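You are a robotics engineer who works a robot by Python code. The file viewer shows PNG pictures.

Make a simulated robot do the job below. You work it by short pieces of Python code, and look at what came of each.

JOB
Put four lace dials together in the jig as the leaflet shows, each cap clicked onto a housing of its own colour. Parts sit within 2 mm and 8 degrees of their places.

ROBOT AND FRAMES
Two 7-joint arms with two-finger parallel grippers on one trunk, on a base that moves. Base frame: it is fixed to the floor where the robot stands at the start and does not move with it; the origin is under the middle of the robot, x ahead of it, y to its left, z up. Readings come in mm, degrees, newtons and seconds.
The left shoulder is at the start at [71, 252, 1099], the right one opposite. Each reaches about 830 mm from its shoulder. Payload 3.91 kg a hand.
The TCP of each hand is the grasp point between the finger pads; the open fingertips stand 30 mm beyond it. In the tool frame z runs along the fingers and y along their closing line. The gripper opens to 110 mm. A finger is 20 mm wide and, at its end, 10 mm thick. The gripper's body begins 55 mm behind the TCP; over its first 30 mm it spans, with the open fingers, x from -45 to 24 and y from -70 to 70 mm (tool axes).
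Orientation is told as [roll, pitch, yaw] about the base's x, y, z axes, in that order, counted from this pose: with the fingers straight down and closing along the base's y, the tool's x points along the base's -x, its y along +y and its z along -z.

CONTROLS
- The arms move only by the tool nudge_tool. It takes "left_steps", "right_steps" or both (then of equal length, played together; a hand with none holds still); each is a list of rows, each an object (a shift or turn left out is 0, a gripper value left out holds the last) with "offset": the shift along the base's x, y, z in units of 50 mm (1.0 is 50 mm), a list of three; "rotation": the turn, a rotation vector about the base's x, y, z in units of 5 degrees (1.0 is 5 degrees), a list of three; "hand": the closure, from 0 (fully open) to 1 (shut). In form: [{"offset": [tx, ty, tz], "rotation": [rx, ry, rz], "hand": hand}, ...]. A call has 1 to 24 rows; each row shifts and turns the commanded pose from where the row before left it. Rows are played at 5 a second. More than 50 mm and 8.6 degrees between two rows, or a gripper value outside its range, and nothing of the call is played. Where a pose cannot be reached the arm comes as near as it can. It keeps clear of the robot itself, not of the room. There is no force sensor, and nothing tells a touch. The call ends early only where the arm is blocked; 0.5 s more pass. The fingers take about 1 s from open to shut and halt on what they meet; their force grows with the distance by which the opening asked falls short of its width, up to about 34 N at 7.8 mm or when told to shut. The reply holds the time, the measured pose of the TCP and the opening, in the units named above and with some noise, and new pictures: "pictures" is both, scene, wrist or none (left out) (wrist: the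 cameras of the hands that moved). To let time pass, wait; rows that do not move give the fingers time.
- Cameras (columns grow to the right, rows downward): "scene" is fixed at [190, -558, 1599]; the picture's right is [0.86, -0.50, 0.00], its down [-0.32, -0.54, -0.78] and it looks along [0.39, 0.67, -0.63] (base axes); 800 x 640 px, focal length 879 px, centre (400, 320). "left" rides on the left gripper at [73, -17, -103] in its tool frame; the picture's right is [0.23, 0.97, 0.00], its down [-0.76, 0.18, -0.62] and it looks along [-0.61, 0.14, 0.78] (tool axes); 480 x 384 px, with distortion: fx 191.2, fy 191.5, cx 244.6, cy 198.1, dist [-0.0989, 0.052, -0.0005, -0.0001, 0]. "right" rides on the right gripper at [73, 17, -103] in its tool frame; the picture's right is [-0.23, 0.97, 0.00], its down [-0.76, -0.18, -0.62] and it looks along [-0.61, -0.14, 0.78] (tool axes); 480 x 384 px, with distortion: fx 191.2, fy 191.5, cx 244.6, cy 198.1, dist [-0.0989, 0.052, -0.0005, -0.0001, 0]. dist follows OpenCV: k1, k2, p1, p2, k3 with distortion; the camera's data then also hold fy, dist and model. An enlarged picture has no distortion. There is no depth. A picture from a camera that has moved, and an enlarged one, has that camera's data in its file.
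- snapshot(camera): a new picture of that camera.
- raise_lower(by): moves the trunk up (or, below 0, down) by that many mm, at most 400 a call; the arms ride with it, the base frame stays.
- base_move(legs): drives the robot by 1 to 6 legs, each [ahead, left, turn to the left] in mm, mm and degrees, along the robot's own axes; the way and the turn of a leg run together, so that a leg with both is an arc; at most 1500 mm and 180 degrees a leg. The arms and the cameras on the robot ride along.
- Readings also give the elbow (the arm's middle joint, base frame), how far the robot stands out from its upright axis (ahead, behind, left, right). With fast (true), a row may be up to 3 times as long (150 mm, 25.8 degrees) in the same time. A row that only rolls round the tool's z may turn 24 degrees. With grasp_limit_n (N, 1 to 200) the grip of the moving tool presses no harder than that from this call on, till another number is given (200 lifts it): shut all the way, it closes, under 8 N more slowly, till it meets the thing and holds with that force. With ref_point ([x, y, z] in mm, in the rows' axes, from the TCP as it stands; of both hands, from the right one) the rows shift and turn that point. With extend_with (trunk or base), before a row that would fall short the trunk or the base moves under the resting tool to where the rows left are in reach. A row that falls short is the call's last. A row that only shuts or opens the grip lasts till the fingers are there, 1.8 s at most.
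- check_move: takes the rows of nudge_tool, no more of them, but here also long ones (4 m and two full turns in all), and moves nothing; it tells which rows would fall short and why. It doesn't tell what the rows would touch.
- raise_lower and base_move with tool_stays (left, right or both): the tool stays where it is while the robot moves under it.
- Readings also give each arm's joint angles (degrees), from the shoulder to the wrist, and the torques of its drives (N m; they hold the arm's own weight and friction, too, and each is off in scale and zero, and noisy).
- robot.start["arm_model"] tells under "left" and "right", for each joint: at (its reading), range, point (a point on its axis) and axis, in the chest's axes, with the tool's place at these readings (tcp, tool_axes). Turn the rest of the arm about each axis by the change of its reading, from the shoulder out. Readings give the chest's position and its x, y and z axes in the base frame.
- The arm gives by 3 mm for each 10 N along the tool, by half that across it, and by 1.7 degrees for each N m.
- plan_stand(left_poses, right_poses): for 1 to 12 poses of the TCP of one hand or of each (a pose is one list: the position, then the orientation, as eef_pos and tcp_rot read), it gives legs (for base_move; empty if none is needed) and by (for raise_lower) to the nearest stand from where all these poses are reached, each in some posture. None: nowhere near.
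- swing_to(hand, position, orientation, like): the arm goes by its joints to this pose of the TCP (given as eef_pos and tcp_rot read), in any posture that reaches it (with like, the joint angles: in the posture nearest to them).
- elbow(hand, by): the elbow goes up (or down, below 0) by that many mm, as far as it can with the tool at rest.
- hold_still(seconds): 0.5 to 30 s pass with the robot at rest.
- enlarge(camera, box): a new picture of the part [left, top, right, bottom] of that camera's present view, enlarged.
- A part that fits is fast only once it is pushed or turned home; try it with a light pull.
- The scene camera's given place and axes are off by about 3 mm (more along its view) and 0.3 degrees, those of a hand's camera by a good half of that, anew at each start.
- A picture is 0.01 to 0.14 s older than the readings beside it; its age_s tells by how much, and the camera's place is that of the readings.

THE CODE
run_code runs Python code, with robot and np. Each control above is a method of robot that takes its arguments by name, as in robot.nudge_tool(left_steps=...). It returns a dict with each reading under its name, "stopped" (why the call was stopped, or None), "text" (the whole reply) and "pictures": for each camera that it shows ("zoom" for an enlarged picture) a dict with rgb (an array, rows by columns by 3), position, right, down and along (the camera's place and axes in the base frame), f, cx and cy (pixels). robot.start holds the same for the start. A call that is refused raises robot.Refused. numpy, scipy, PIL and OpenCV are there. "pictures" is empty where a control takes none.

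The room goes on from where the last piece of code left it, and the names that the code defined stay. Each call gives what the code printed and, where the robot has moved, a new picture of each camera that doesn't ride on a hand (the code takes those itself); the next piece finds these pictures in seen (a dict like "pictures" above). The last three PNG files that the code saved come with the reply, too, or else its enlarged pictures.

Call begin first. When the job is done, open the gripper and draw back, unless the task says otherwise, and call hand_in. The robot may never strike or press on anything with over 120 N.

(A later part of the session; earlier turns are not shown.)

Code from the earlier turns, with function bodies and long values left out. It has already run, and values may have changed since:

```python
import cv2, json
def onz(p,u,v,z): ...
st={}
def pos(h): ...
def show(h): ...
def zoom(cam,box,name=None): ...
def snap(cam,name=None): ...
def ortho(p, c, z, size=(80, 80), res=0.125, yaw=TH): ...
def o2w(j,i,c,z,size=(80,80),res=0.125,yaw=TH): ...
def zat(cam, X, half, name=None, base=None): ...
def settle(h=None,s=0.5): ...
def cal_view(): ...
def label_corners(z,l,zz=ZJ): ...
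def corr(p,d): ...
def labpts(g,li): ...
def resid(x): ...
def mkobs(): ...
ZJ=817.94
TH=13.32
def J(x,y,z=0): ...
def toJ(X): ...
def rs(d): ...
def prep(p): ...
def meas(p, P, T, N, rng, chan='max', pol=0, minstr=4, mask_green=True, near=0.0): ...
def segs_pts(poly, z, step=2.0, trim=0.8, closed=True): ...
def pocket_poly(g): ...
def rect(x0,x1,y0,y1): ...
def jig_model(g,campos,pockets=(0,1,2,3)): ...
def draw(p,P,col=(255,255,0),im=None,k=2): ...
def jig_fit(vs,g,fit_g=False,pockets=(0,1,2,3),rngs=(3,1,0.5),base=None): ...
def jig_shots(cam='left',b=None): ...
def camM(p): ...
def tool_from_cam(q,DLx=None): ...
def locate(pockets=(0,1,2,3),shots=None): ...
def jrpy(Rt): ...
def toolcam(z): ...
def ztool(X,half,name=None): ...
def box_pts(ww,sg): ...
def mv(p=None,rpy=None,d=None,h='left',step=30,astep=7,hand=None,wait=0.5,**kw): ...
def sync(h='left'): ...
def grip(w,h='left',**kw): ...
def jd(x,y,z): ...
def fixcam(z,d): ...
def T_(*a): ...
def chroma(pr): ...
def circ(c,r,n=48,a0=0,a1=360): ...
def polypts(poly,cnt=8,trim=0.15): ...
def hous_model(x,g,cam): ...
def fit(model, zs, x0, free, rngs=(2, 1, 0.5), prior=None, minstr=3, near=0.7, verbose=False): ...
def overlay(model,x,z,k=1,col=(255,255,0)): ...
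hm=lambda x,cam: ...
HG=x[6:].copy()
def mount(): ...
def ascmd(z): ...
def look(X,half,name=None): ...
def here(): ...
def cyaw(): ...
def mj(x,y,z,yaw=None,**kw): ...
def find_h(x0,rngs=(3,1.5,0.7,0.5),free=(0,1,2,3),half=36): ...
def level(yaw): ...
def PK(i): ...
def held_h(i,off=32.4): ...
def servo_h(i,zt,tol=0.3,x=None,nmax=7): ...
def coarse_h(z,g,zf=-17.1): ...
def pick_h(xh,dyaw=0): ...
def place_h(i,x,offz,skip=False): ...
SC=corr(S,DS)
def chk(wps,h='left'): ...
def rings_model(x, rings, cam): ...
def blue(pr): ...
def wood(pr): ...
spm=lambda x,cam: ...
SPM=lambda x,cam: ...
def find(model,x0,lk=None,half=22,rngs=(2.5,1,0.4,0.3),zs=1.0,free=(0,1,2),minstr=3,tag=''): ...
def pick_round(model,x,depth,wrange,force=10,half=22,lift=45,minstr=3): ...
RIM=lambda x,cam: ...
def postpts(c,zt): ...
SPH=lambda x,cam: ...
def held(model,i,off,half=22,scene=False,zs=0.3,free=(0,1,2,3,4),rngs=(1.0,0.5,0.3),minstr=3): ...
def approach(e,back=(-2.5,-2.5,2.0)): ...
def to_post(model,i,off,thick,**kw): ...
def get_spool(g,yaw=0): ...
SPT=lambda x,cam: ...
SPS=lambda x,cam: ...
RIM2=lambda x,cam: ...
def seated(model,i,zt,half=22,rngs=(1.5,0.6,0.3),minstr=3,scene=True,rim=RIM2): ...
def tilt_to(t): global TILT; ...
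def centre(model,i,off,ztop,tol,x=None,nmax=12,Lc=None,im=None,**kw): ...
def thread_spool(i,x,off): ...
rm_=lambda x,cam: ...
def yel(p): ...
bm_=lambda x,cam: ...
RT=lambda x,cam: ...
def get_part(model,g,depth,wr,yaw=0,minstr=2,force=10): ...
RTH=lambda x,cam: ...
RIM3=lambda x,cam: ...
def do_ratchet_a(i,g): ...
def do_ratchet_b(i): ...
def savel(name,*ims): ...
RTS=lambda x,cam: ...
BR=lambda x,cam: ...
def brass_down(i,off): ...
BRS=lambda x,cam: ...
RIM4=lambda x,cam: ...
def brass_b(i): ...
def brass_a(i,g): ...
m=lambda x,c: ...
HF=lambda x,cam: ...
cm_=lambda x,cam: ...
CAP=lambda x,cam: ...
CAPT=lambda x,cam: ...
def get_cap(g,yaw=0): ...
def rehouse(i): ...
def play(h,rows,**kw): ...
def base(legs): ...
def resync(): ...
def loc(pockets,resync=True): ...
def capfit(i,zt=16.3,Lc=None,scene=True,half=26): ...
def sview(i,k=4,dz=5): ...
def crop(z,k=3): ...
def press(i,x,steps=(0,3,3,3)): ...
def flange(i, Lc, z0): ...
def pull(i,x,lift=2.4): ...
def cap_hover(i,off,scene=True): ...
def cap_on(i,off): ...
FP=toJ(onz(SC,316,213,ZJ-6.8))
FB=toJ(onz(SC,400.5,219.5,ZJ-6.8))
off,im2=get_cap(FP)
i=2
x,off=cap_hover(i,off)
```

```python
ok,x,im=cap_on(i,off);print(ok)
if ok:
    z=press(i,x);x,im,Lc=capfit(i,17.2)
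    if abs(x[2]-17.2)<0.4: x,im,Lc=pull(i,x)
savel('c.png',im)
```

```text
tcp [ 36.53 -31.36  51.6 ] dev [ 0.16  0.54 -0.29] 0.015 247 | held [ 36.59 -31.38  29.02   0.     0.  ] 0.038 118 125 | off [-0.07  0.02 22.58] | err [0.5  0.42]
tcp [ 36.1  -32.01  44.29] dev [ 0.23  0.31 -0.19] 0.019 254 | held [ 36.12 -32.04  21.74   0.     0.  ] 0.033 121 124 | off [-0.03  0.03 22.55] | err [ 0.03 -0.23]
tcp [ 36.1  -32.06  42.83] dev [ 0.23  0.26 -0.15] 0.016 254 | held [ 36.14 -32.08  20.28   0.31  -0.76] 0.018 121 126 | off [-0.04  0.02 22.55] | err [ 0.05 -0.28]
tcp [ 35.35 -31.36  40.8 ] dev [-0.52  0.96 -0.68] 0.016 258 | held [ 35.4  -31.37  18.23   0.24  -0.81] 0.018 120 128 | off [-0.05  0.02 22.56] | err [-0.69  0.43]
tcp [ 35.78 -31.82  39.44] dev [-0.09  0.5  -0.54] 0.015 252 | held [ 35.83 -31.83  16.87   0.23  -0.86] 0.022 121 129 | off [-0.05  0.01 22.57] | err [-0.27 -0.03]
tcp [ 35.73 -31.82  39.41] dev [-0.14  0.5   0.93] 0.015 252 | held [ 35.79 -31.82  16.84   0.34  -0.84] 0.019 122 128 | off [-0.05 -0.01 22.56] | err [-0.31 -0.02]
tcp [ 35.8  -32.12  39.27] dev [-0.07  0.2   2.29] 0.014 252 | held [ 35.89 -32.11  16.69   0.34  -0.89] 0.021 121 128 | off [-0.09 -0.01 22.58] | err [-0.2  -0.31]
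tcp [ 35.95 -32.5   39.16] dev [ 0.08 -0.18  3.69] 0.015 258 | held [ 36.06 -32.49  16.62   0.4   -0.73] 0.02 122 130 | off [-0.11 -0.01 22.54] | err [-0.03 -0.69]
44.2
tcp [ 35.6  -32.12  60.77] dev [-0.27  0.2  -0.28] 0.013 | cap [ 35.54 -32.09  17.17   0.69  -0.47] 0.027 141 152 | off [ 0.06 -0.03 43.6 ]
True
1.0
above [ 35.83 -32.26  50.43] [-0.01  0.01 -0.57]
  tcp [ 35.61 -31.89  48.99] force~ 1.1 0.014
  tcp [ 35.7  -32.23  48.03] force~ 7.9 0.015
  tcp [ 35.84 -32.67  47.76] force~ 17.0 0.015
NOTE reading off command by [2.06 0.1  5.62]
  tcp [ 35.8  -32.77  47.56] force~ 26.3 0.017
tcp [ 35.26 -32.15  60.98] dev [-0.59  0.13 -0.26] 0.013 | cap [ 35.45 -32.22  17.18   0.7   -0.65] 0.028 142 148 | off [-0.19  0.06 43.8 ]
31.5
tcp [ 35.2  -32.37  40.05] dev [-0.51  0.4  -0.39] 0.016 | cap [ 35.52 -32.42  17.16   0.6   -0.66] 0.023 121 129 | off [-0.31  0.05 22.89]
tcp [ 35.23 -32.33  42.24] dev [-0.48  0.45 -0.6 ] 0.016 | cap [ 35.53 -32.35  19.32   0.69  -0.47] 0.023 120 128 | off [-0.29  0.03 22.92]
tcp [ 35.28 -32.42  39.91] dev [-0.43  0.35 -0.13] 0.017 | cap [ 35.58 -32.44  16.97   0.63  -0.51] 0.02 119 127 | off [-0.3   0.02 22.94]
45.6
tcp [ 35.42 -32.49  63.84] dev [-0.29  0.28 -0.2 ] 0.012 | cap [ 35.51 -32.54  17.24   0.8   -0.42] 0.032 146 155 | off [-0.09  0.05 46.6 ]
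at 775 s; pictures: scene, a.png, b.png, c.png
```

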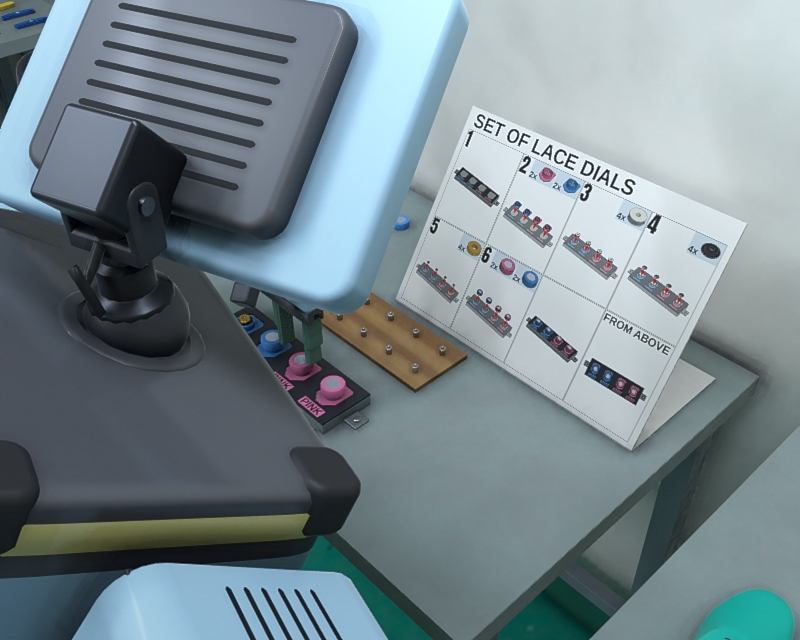

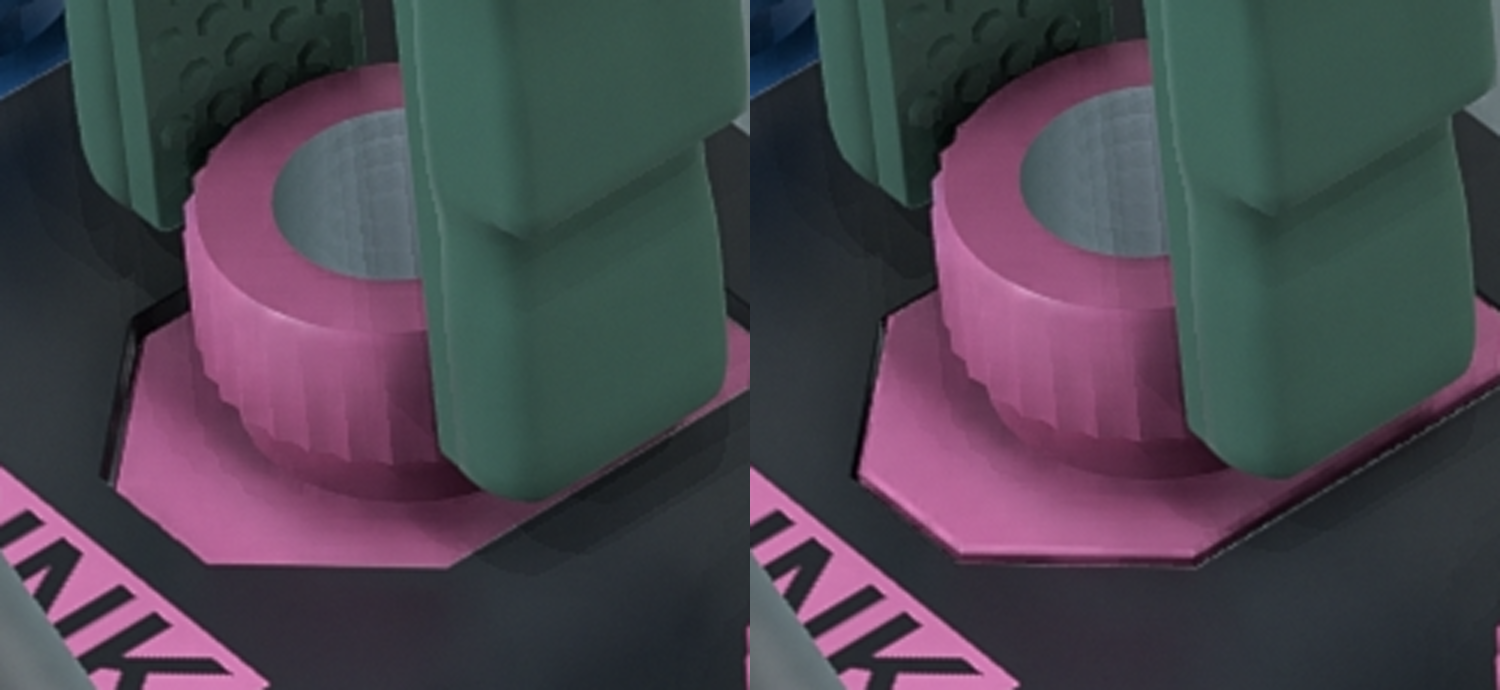

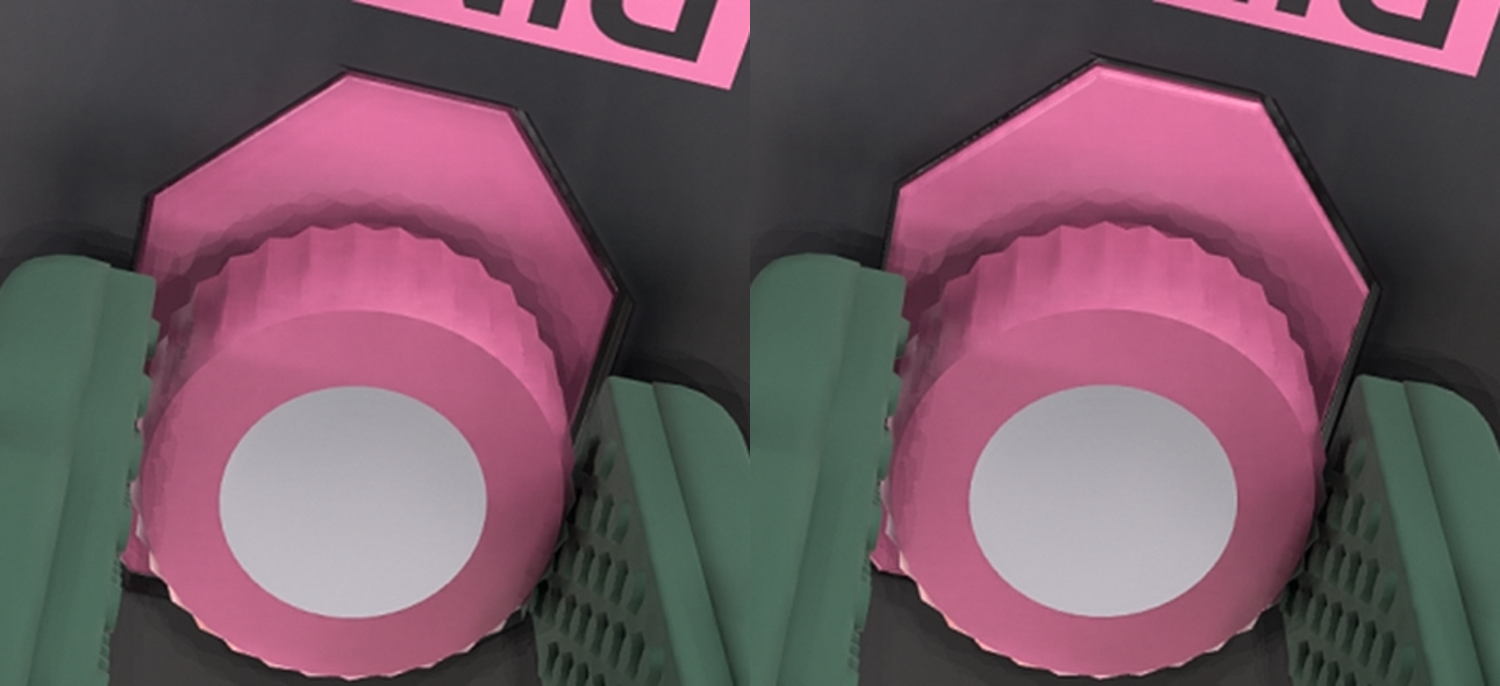

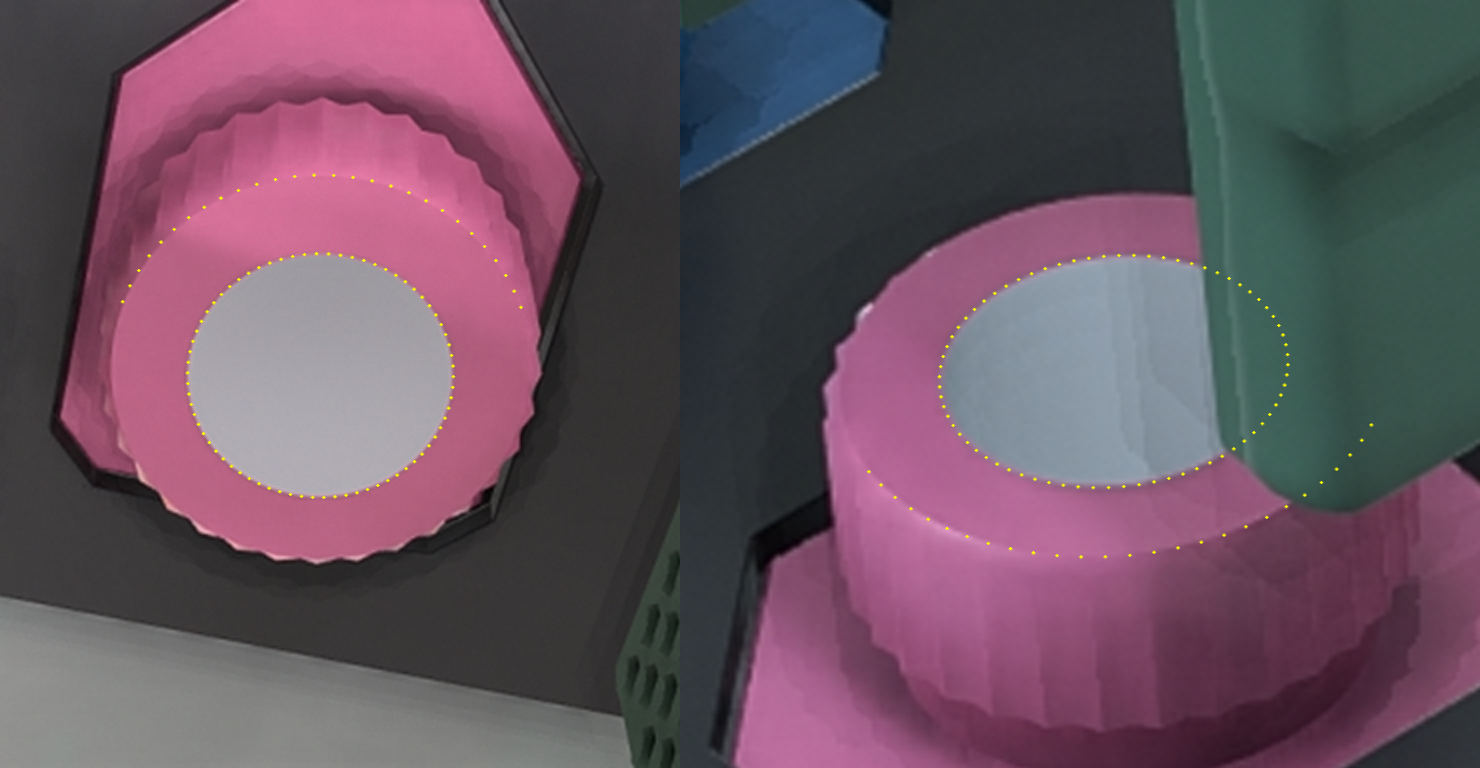

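```python
mj(50,0,100,0);mj(60,60,100)
base([[0,150,0],[70,0,0]])
chk([(J(FB[0],FB[1],100),(0,0,TH)),(J(FB[0],FB[1],14),(0,0,TH))])
off,im2=get_cap(FB);print(st['left_joint angles']);savel('c.png',im2)
mj(FB[0]-20,FB[1],100);mj(190,190,100)
base([[-100,0,0],[0,-150,0]])
i=0
x,off=cap_hover(i,off)
```

```text
base [210.1, 83.5, -0.1] None
[163.79 190.13  98.46] -0.22000000000000064
every row is in reach
 part [391.45 156.82  -7.78   0.     0.  ] 0.033 125 139 tcp-part [ 1.78  0.37 50.98]
 part [391.47 156.29  -8.23   0.     0.  ] 0.031 125 140 tcp-part [-0.02  0.53 35.45]
 part [391.36 155.76  -8.56   0.     0.  ] 0.025 126 144 tcp-part [ 0.11  0.53 23.32]
w 30.9
 part [391.34 156.34  51.64  -0.22   0.12] 0.032 119 135 tcp-part [ 0.13 -0.06 23.13]
[-42.9, 131.8, 55.0, 69.5, 108.8, -74.2, 28.7]
base [107.8, -58.4, 0.1] None
[ 57.33  68.17 101.06] 0.18000000000000327
resync [-0.58 -2.07  0.64] 0.010605487840626085 167
rim [35.61 95.45  8.02  0.    0.  ] 0.027 111 119 was [35.59 95.48  8.02]
seated 0 [34.94 95.32 13.94  0.    0.  ] 0.049 142 150 err [-0.67 -0.13]
tcp [36.16 95.65 52.49] dev [ 0.42  0.26 -0.13] 0.008 183 | held [36.61 95.74 27.92  0.13 -1.28] 0.05 89 96 | off [-0.45 -0.09 24.57] | err [1.   0.29]
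Traceback (most recent call last):
  File "code94", line 9, in <module>
    x,off=cap_hover(i,off)
          ~~~~~~~~~^^^^^^^
  File "code88", line 12, in cap_hover
    assert np.abs(Lc['p']-x[:3]-off).max()<1.2
           ^^^^^^^^^^^^^^^^^^^^^^^^^^^^^^^^^^^
AssertionError
at 808 s; pictures: scene, c.png, a.png, b.png
```

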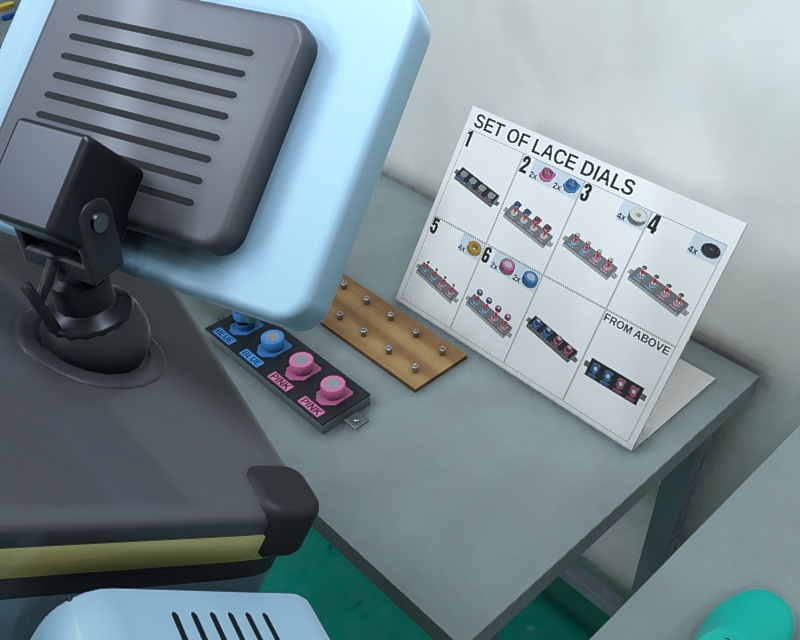

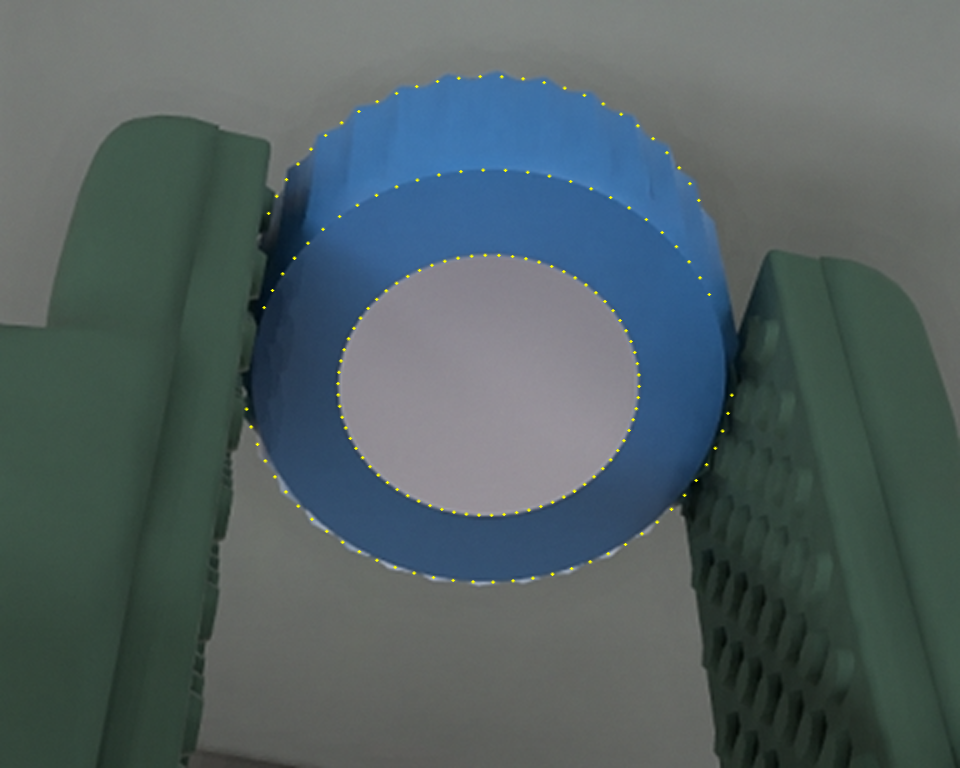

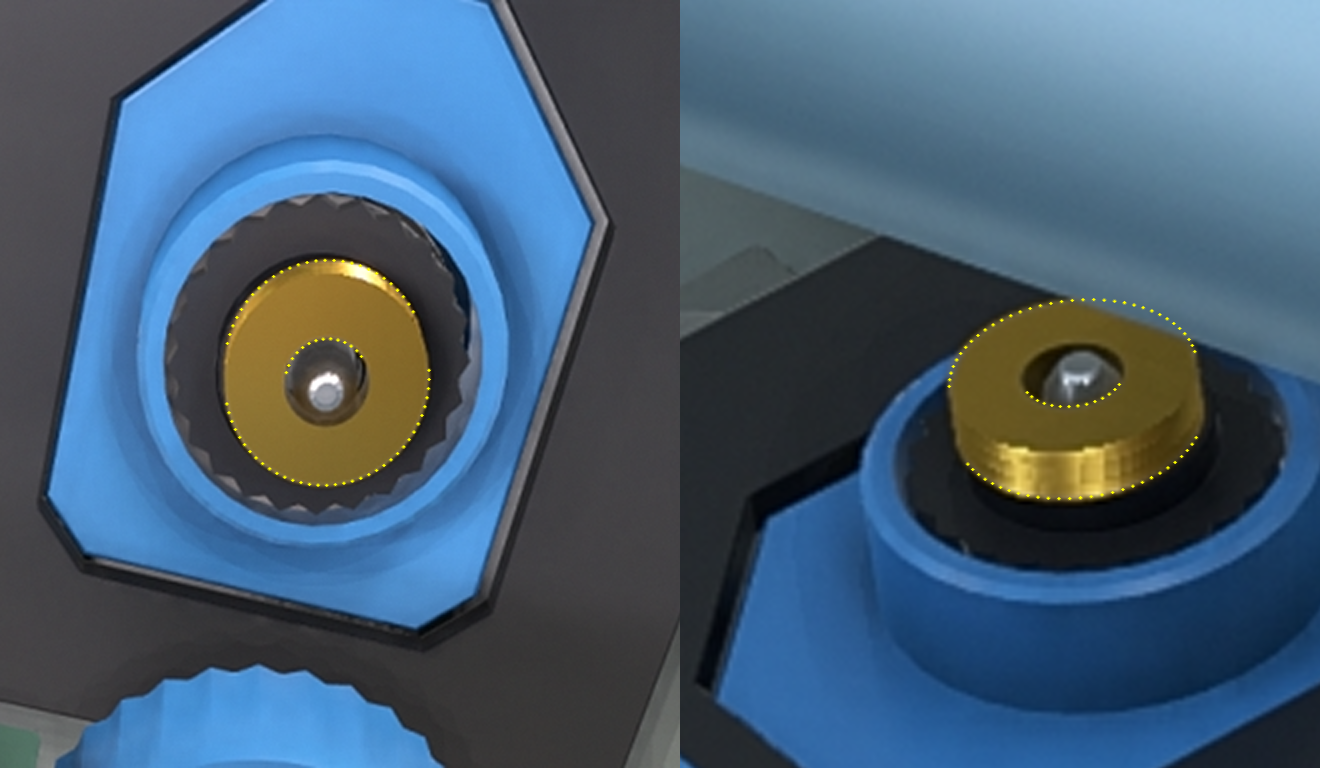

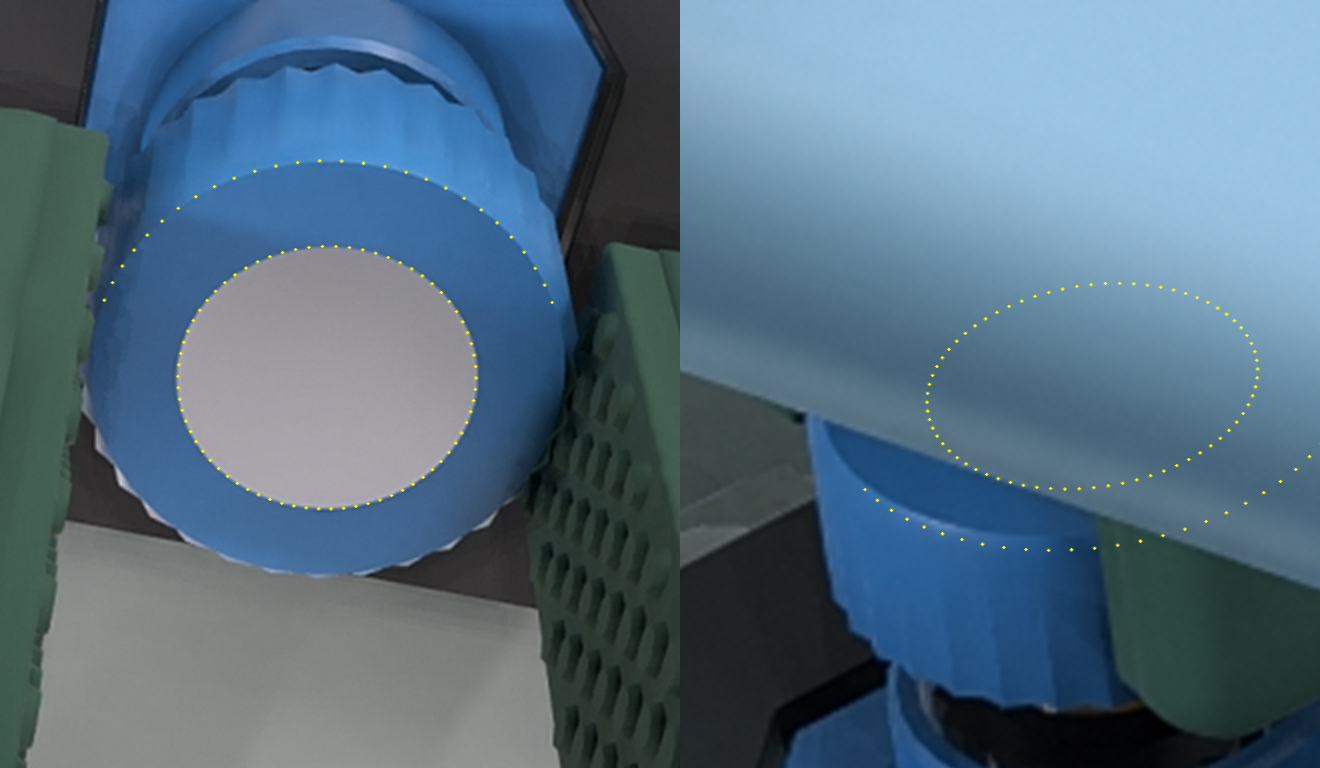

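```python
mv(d=(0,0,35),step=12)
base([[0,35,0]])
x,off=cap_hover(i,off)
```

```text
base [111.1, -29.8, 0.2] None
[ 43.47 128.59  87.36] -0.3200000000000003
resync [ 0.7   1.26 -0.75] 0.011601076118878124 170
rim [35.6  95.45  8.02  0.    0.  ] 0.026 112 116 was [35.61 95.45  8.02]
seated 0 [34.93 95.3  13.98  0.    0.  ] 0.046 155 155 err [-0.67 -0.14]
tcp [35.53 94.97 53.63] dev [-0.2  -0.42  1.  ] 0.008 179 | held [35.45 95.02 30.23  0.   -0.04] 0.012 116 119 | off [ 0.08 -0.05 23.4 ] | err [-0.15 -0.43]
at 818 s; pictures: scene, a.png, b.png
```

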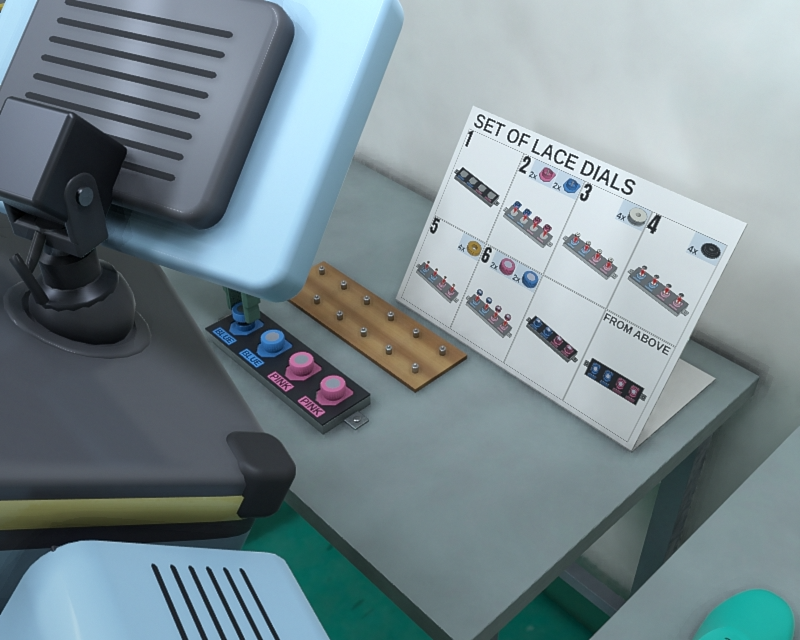

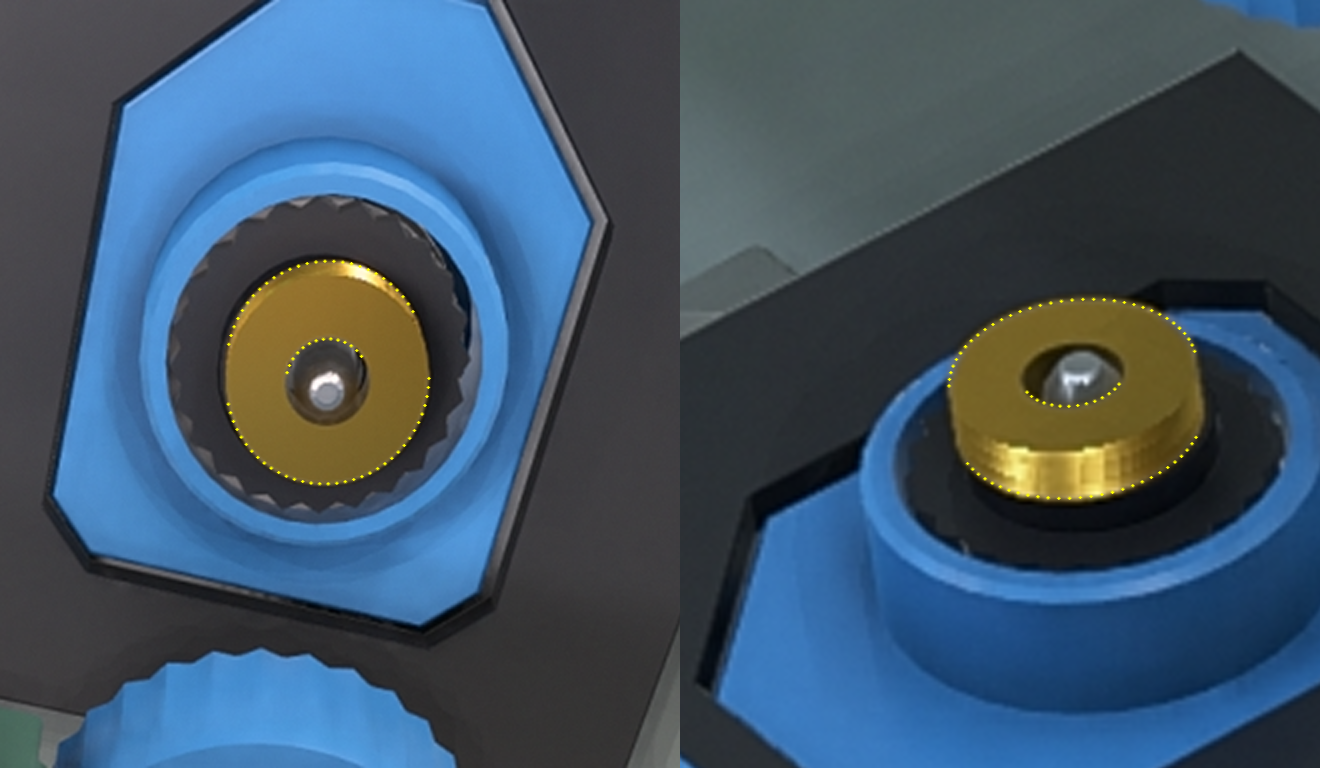

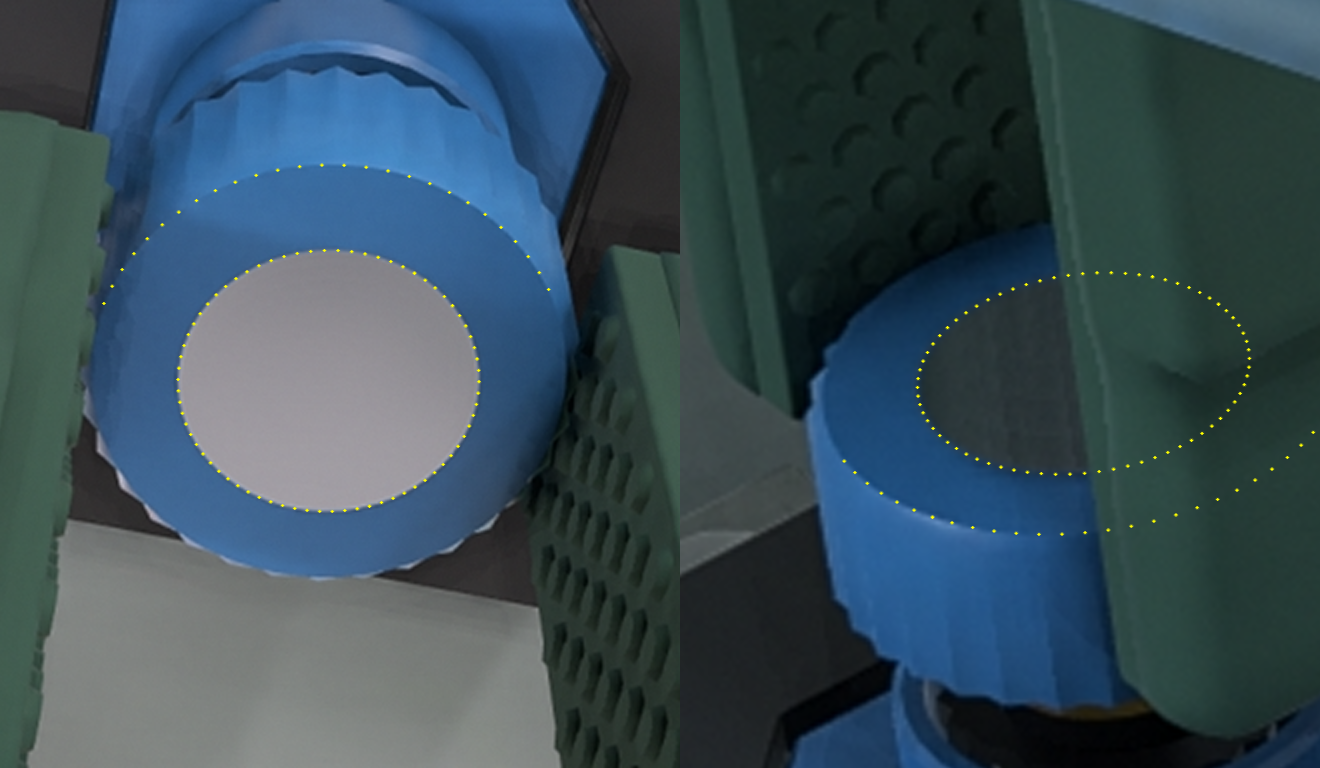

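```python
ok,x,im=cap_on(i,off);print(ok)
if ok:
    z=press(i,x);x,im,Lc=capfit(i,17.2)
    if abs(x[2]-17.2)<0.4: x,im,Lc=pull(i,x)
savel('c.png',im)
```

```text
tcp [35.53 94.97 53.63] dev [-0.19 -0.42  1.  ] 0.008 179 | held [35.44 95.02 30.22  0.    0.  ] 0.012 116 120 | off [ 0.09 -0.05 23.4 ] | err [-0.16 -0.43]
tcp [35.81 95.73 44.62] dev [-0.07 -0.09  0.62] 0.008 185 | held [35.74 95.77 21.19  0.    0.  ] 0.014 117 120 | off [ 0.07 -0.04 23.43] | err [0.14 0.32]
tcp [35.8  95.74 44.65] dev [-0.    0.07  0.64] 0.009 182 | held [35.72 95.78 21.23  0.    0.  ] 0.012 117 120 | off [ 0.08 -0.03 23.42] | err [0.12 0.33]
tcp [35.82 95.74 44.66] dev [0.05 0.18 0.65] 0.008 176 | held [35.73 95.77 21.25  0.    0.  ] 0.012 118 121 | off [ 0.09 -0.03 23.4 ] | err [0.13 0.32]
tcp [35.83 95.73 44.7 ] dev [0.08 0.25 0.7 ] 0.01 182 | held [35.76 95.77 21.26  0.    0.  ] 0.013 117 120 | off [ 0.07 -0.04 23.44] | err [0.16 0.32]
tcp [35.84 95.71 44.72] dev [0.14 0.3  0.71] 0.01 187 | held [35.77 95.75 21.28  0.    0.  ] 0.011 117 121 | off [ 0.07 -0.04 23.44] | err [0.17 0.3 ]
tcp [35.84 95.71 44.69] dev [0.16 0.35 0.69] 0.01 184 | held [35.76 95.74 21.29  0.    0.  ] 0.012 118 122 | off [ 0.08 -0.03 23.41] | err [0.16 0.29]
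tcp [35.45 95.33 44.71] dev [-0.2 -0.   0.7] 0.008 181 | held [35.38 95.36 21.3   0.    0.  ] 0.015 117 120 | off [ 0.08 -0.03 23.41] | err [-0.22 -0.09]
tcp [35.48 95.33 43.72] dev [-0.18 -0.    1.22] 0.011 184 | held [35.41 95.37 20.28  0.02 -0.04] 0.012 117 121 | off [ 0.07 -0.04 23.45] | err [-0.19 -0.08]
tcp [35.5  95.32 41.69] dev [-0.16 -0.01  0.68] 0.008 184 | held [35.41 95.35 18.3  -0.06 -0.02] 0.013 118 122 | off [ 0.09 -0.03 23.38] | err [-0.2 -0.1]
tcp [35.51 95.24 40.25] dev [-0.15 -0.09  0.75] 0.012 185 | held [35.44 95.27 16.83  0.03 -0.02] 0.014 117 121 | off [ 0.07 -0.03 23.42] | err [-0.16 -0.18]
tcp [35.56 95.05 39.73] dev [-0.1  -0.28  1.73] 0.01 185 | held [35.49 95.09 16.33 -0.06 -0.05] 0.012 118 124 | off [ 0.07 -0.04 23.4 ] | err [-0.11 -0.36]
tcp [35.64 94.94 39.71] dev [-0.01 -0.39  3.2 ] 0.01 184 | held [35.64 95.02 16.27  0.08 -0.19] 0.013 118 122 | off [ 0.   -0.09 23.44] | err [ 0.04 -0.43]
NOTE reading off command by [1.25 0.17 4.86]
tcp [35.83 94.88 39.65] dev [ 0.17 -0.45  4.64] 0.009 184 | held [35.84 94.97 16.2   0.12 -0.21] 0.013 119 124 | off [-0.01 -0.1  23.45] | err [ 0.24 -0.47]
43.8
tcp [35.61 94.84 60.65] dev [-0.05 -0.49  0.01] 0.008 | cap [35.94 95.33 17.1   0.34 -0.05] 0.017 130 136 | off [-0.33 -0.48 43.55]
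True
0.2
above [35.9  96.13 51.31] [-0.07  0.31  0.66]
  tcp [35.92 95.9  48.44] force~ -0.5 0.008
  tcp [36.01 95.73 47.91] force~ 7.7 0.01
NOTE reading off command by [ 0.75 -0.58  6.12]
  tcp [36.12 95.64 47.72] force~ 17.1 0.008
NOTE reading off command by [ 0.85 -0.58  8.92]
  tcp [36.19 95.56 47.54] force~ 26.5 0.01
tcp [36.18 96.09 61.  ] dev [0.21 0.27 1.06] 0.012 | cap [36.2  95.29 17.16  0.38 -0.06] 0.017 133 138 | off [-0.01  0.8  43.84]
31.3
tcp [35.57 95.56 39.49] dev [-0.41  0.54  0.4 ] 0.01 | cap [36.26 95.6  17.08  0.1  -0.37] 0.011 116 121 | off [-0.69 -0.04 22.42]
tcp [35.6  95.56 41.5 ] dev [-0.38  0.55  0.01] 0.009 | cap [36.28 95.6  19.11 -0.03 -0.43] 0.008 114 118 | off [-0.68 -0.04 22.39]
tcp [35.75 95.39 39.82] dev [-0.23  0.37  1.13] 0.01 | cap [36.42 95.45 17.37  0.11 -0.23] 0.01 116 121 | off [-0.66 -0.06 22.45]
46.2
tcp [34.9  94.75 63.31] dev [-1.09 -0.27  0.61] 0.009 | cap [36.32 95.49 17.1   0.34 -0.17] 0.017 133 137 | off [-1.42 -0.75 46.21]
at 855 s; pictures: scene, a.png, b.png, c.png
```

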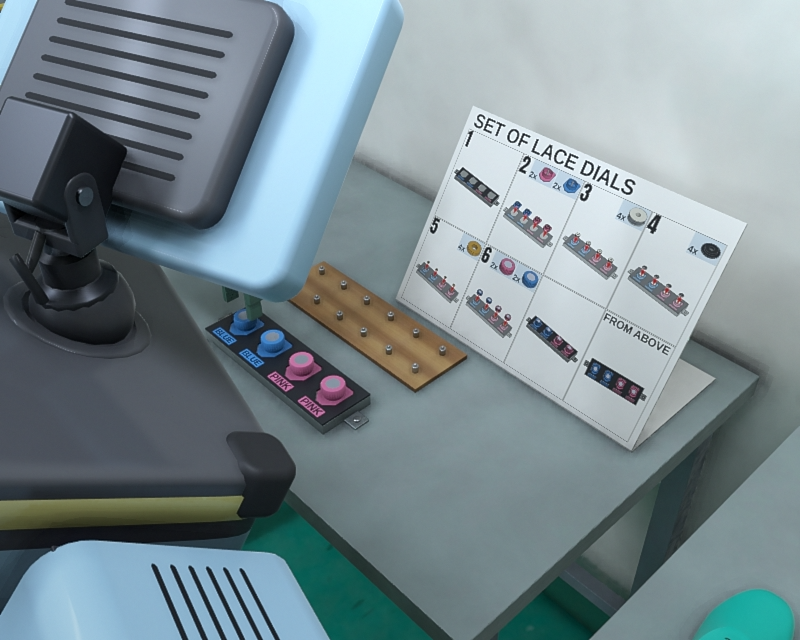

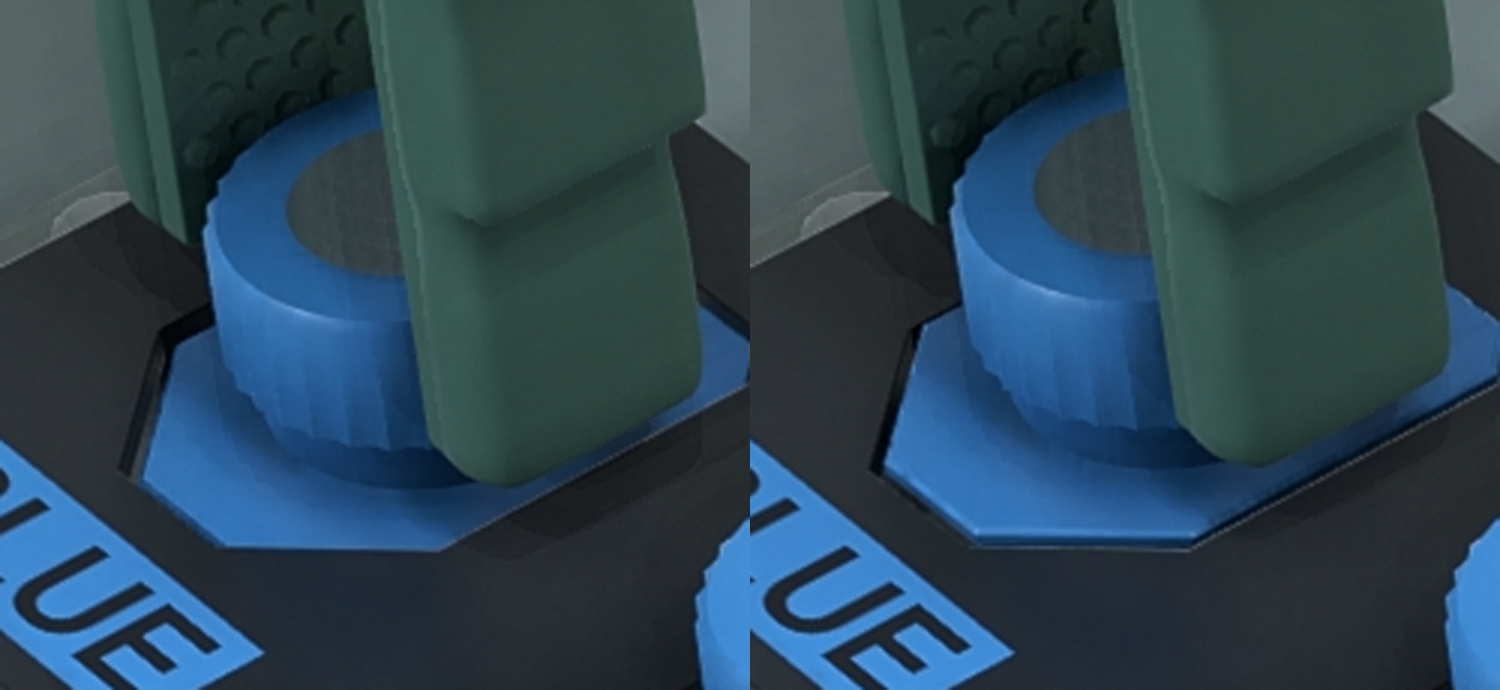

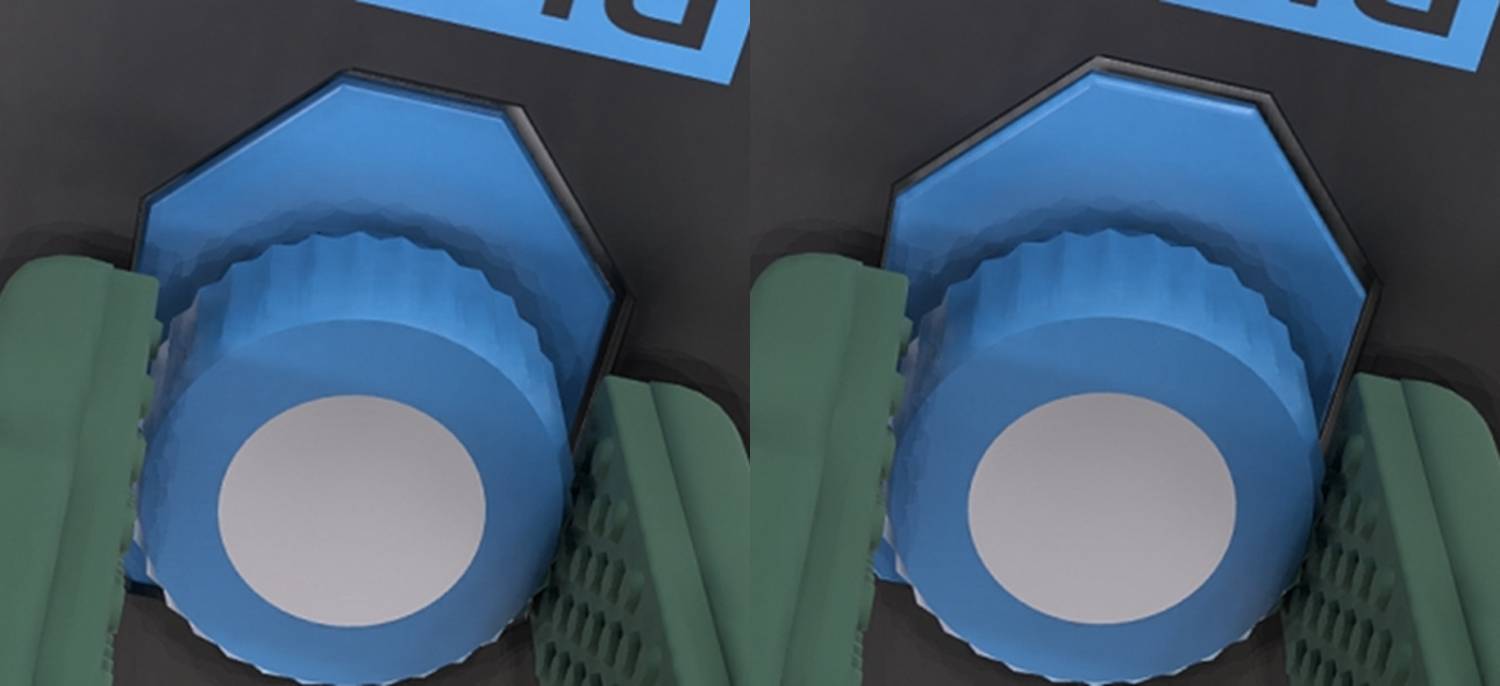

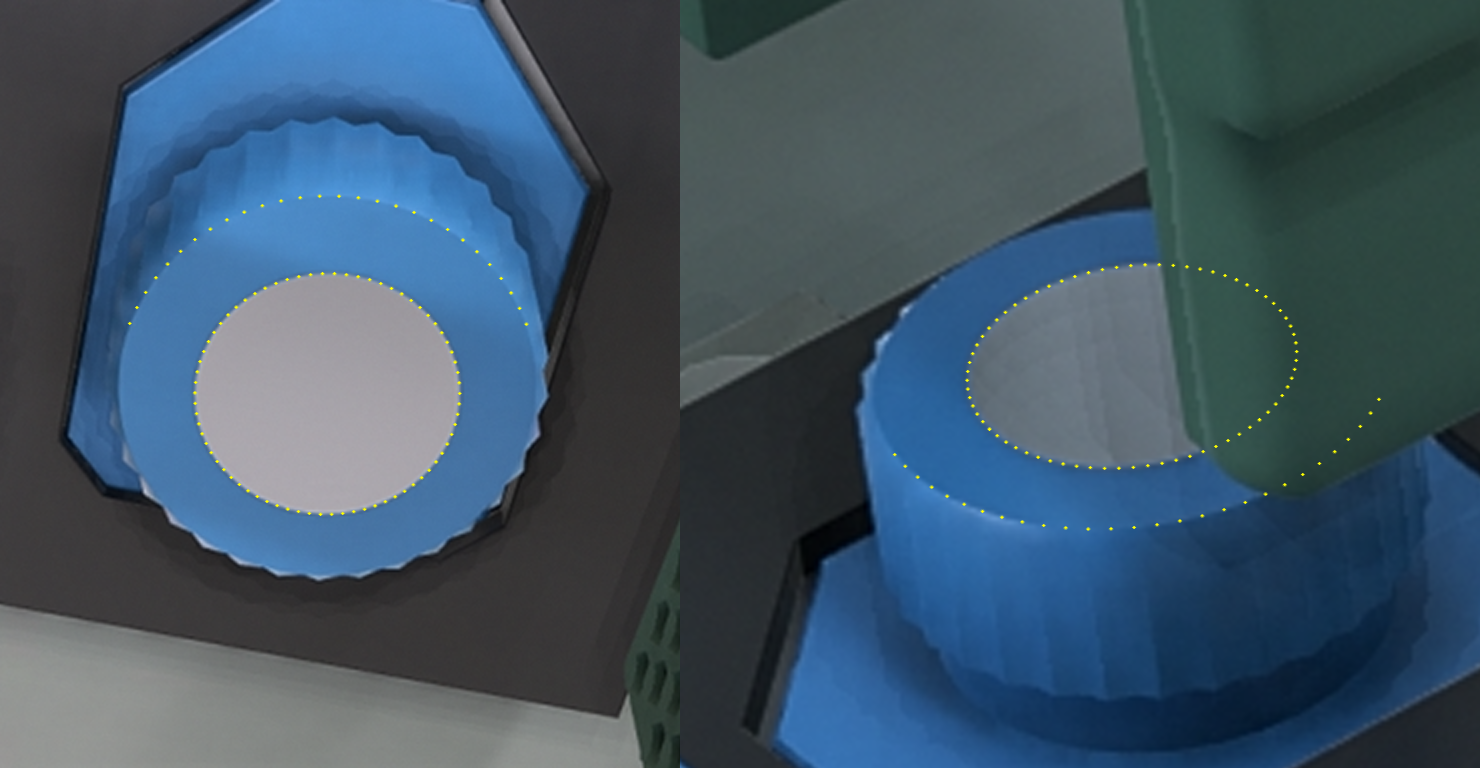

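```python
mj(60,96,100,0);grip(110)
ims=[]
for i in range(4):
    mj(80,PK(i)[1]+10,100);x,im,Lc=capfit(i,17.2)
    z=Lc['look'](J(*PK(i),3),36)
    def m(xx,cam):
        P,T,N,ch,pol,vis=hous_model(xx,HG,cam)[0];return [(P,T,N,ch,pol,vis&(toJ(P)[:,0]<xx[0]+5))]
    h,e,n,n0=fit(m,[z],np.r_[x[:2],-1.5,0,0,0],[0,1,3],(1.2,0.6,0.4))
    print('   dial',i+1,'cap off centre',x[:2]-PK(i),'top',round(x[2],2),'| housing off centre',h[:2]-PK(i),'yaw',round(h[3],1),e,n)
    ims.append(cv2.rotate(z['rgb'][:,60:420],cv2.ROTATE_180))
savel('a.png',*ims)
mj(40,60,220)
base([[-200,30,0]])
settle(s=2)
zoom('scene',[190,290,390,450],'b.png');print(st['left_gripper_width'],st['right_gripper_width'],pos('left'))
```

```text
tcp [ 79.   105.97 101.68] dev [-1.   -0.03  1.68] 0.012 | cap [36.39 95.48 17.1   0.15 -0.14] 0.027 188 192 | off [42.61 10.49 84.57]
   dial 1 cap off centre [ 0.39 -0.52] top 17.1 | housing off centre [ 0.42 -0.52] yaw 0.2 0.019 34
tcp [ 79.63  41.07 100.29] dev [-0.37 -0.93  0.29] 0.014 | cap [36.24 31.41 17.08  0.13 -0.21] 0.038 191 199 | off [43.38  9.66 83.21]
   dial 2 cap off centre [ 0.24 -0.59] top 17.08 | housing off centre [ 0.31 -0.55] yaw -0.0 0.02 34
tcp [ 78.95 -21.67 100.65] dev [-1.05  0.33  0.65] 0.012 | cap [ 35.66 -32.48  17.12   0.46  -0.68] 0.027 194 200 | off [43.3  10.81 83.52]
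   dial 3 cap off centre [-0.34 -0.48] top 17.12 | housing off centre [-0.13 -0.45] yaw -0.2 0.041 33
tcp [ 79.61 -87.15 100.54] dev [-0.39 -1.15  0.54] 0.014 | cap [ 36.11 -96.52  17.14   0.5   -0.6 ] 0.023 202 203 | off [43.5   9.36 83.4 ]
   dial 4 cap off centre [ 0.11 -0.52] top 17.14 | housing off centre [ 0.22 -0.48] yaw -0.1 0.038 34
base [-90.7, -1.3, 0.3] None
[-147.9   134.54  219.96] -0.120000000000001
110.1 110.1 [ 290.8  375.4 1037.9]
at 871 s; pictures: scene, a.png, b.png
```

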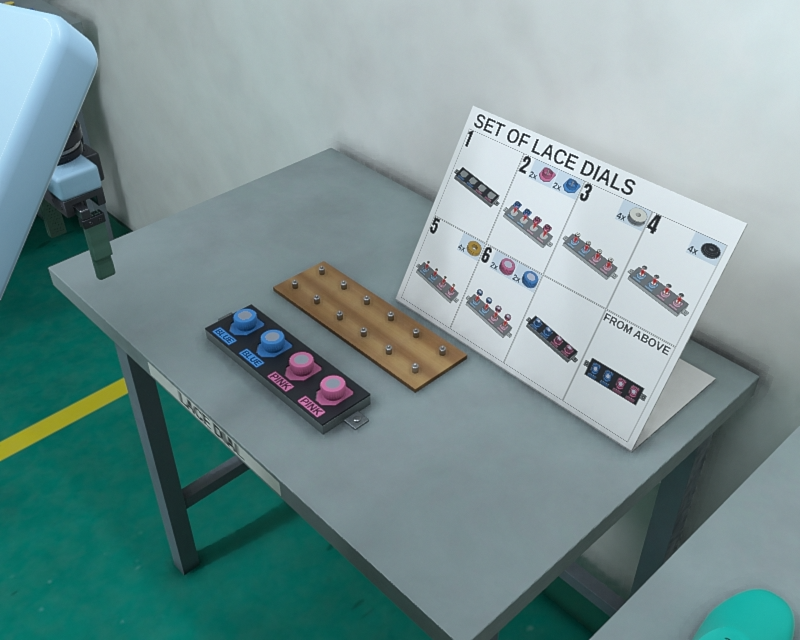

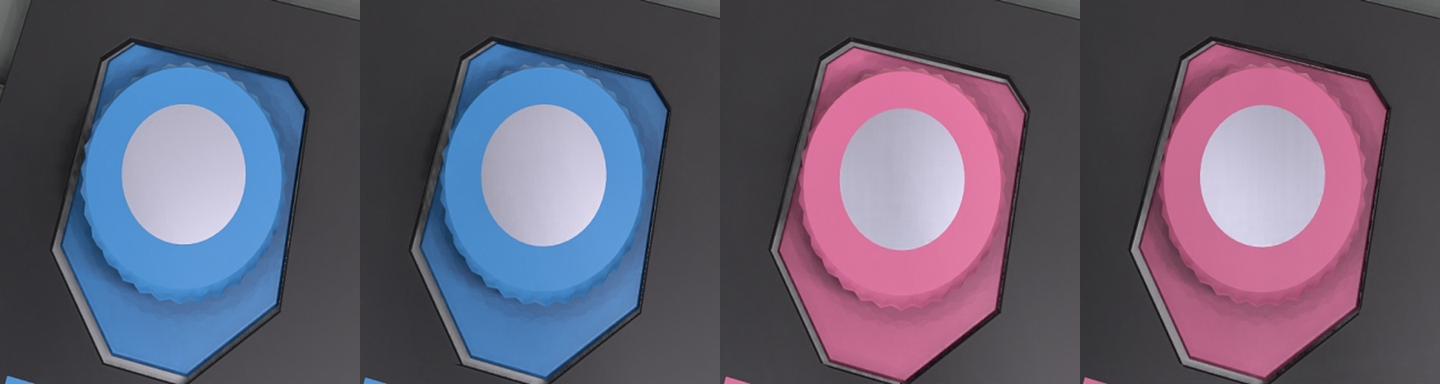

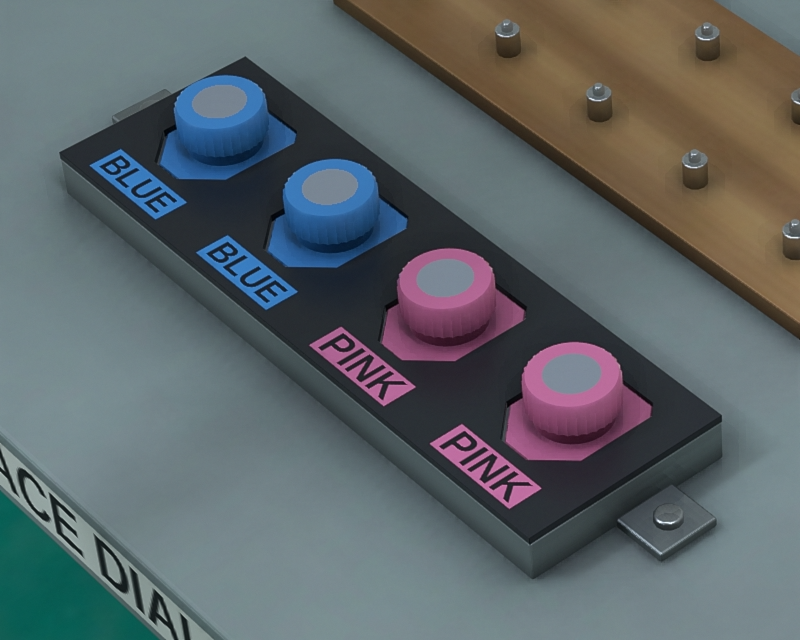

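Request:
hand_in()

```text
Handed in.
```

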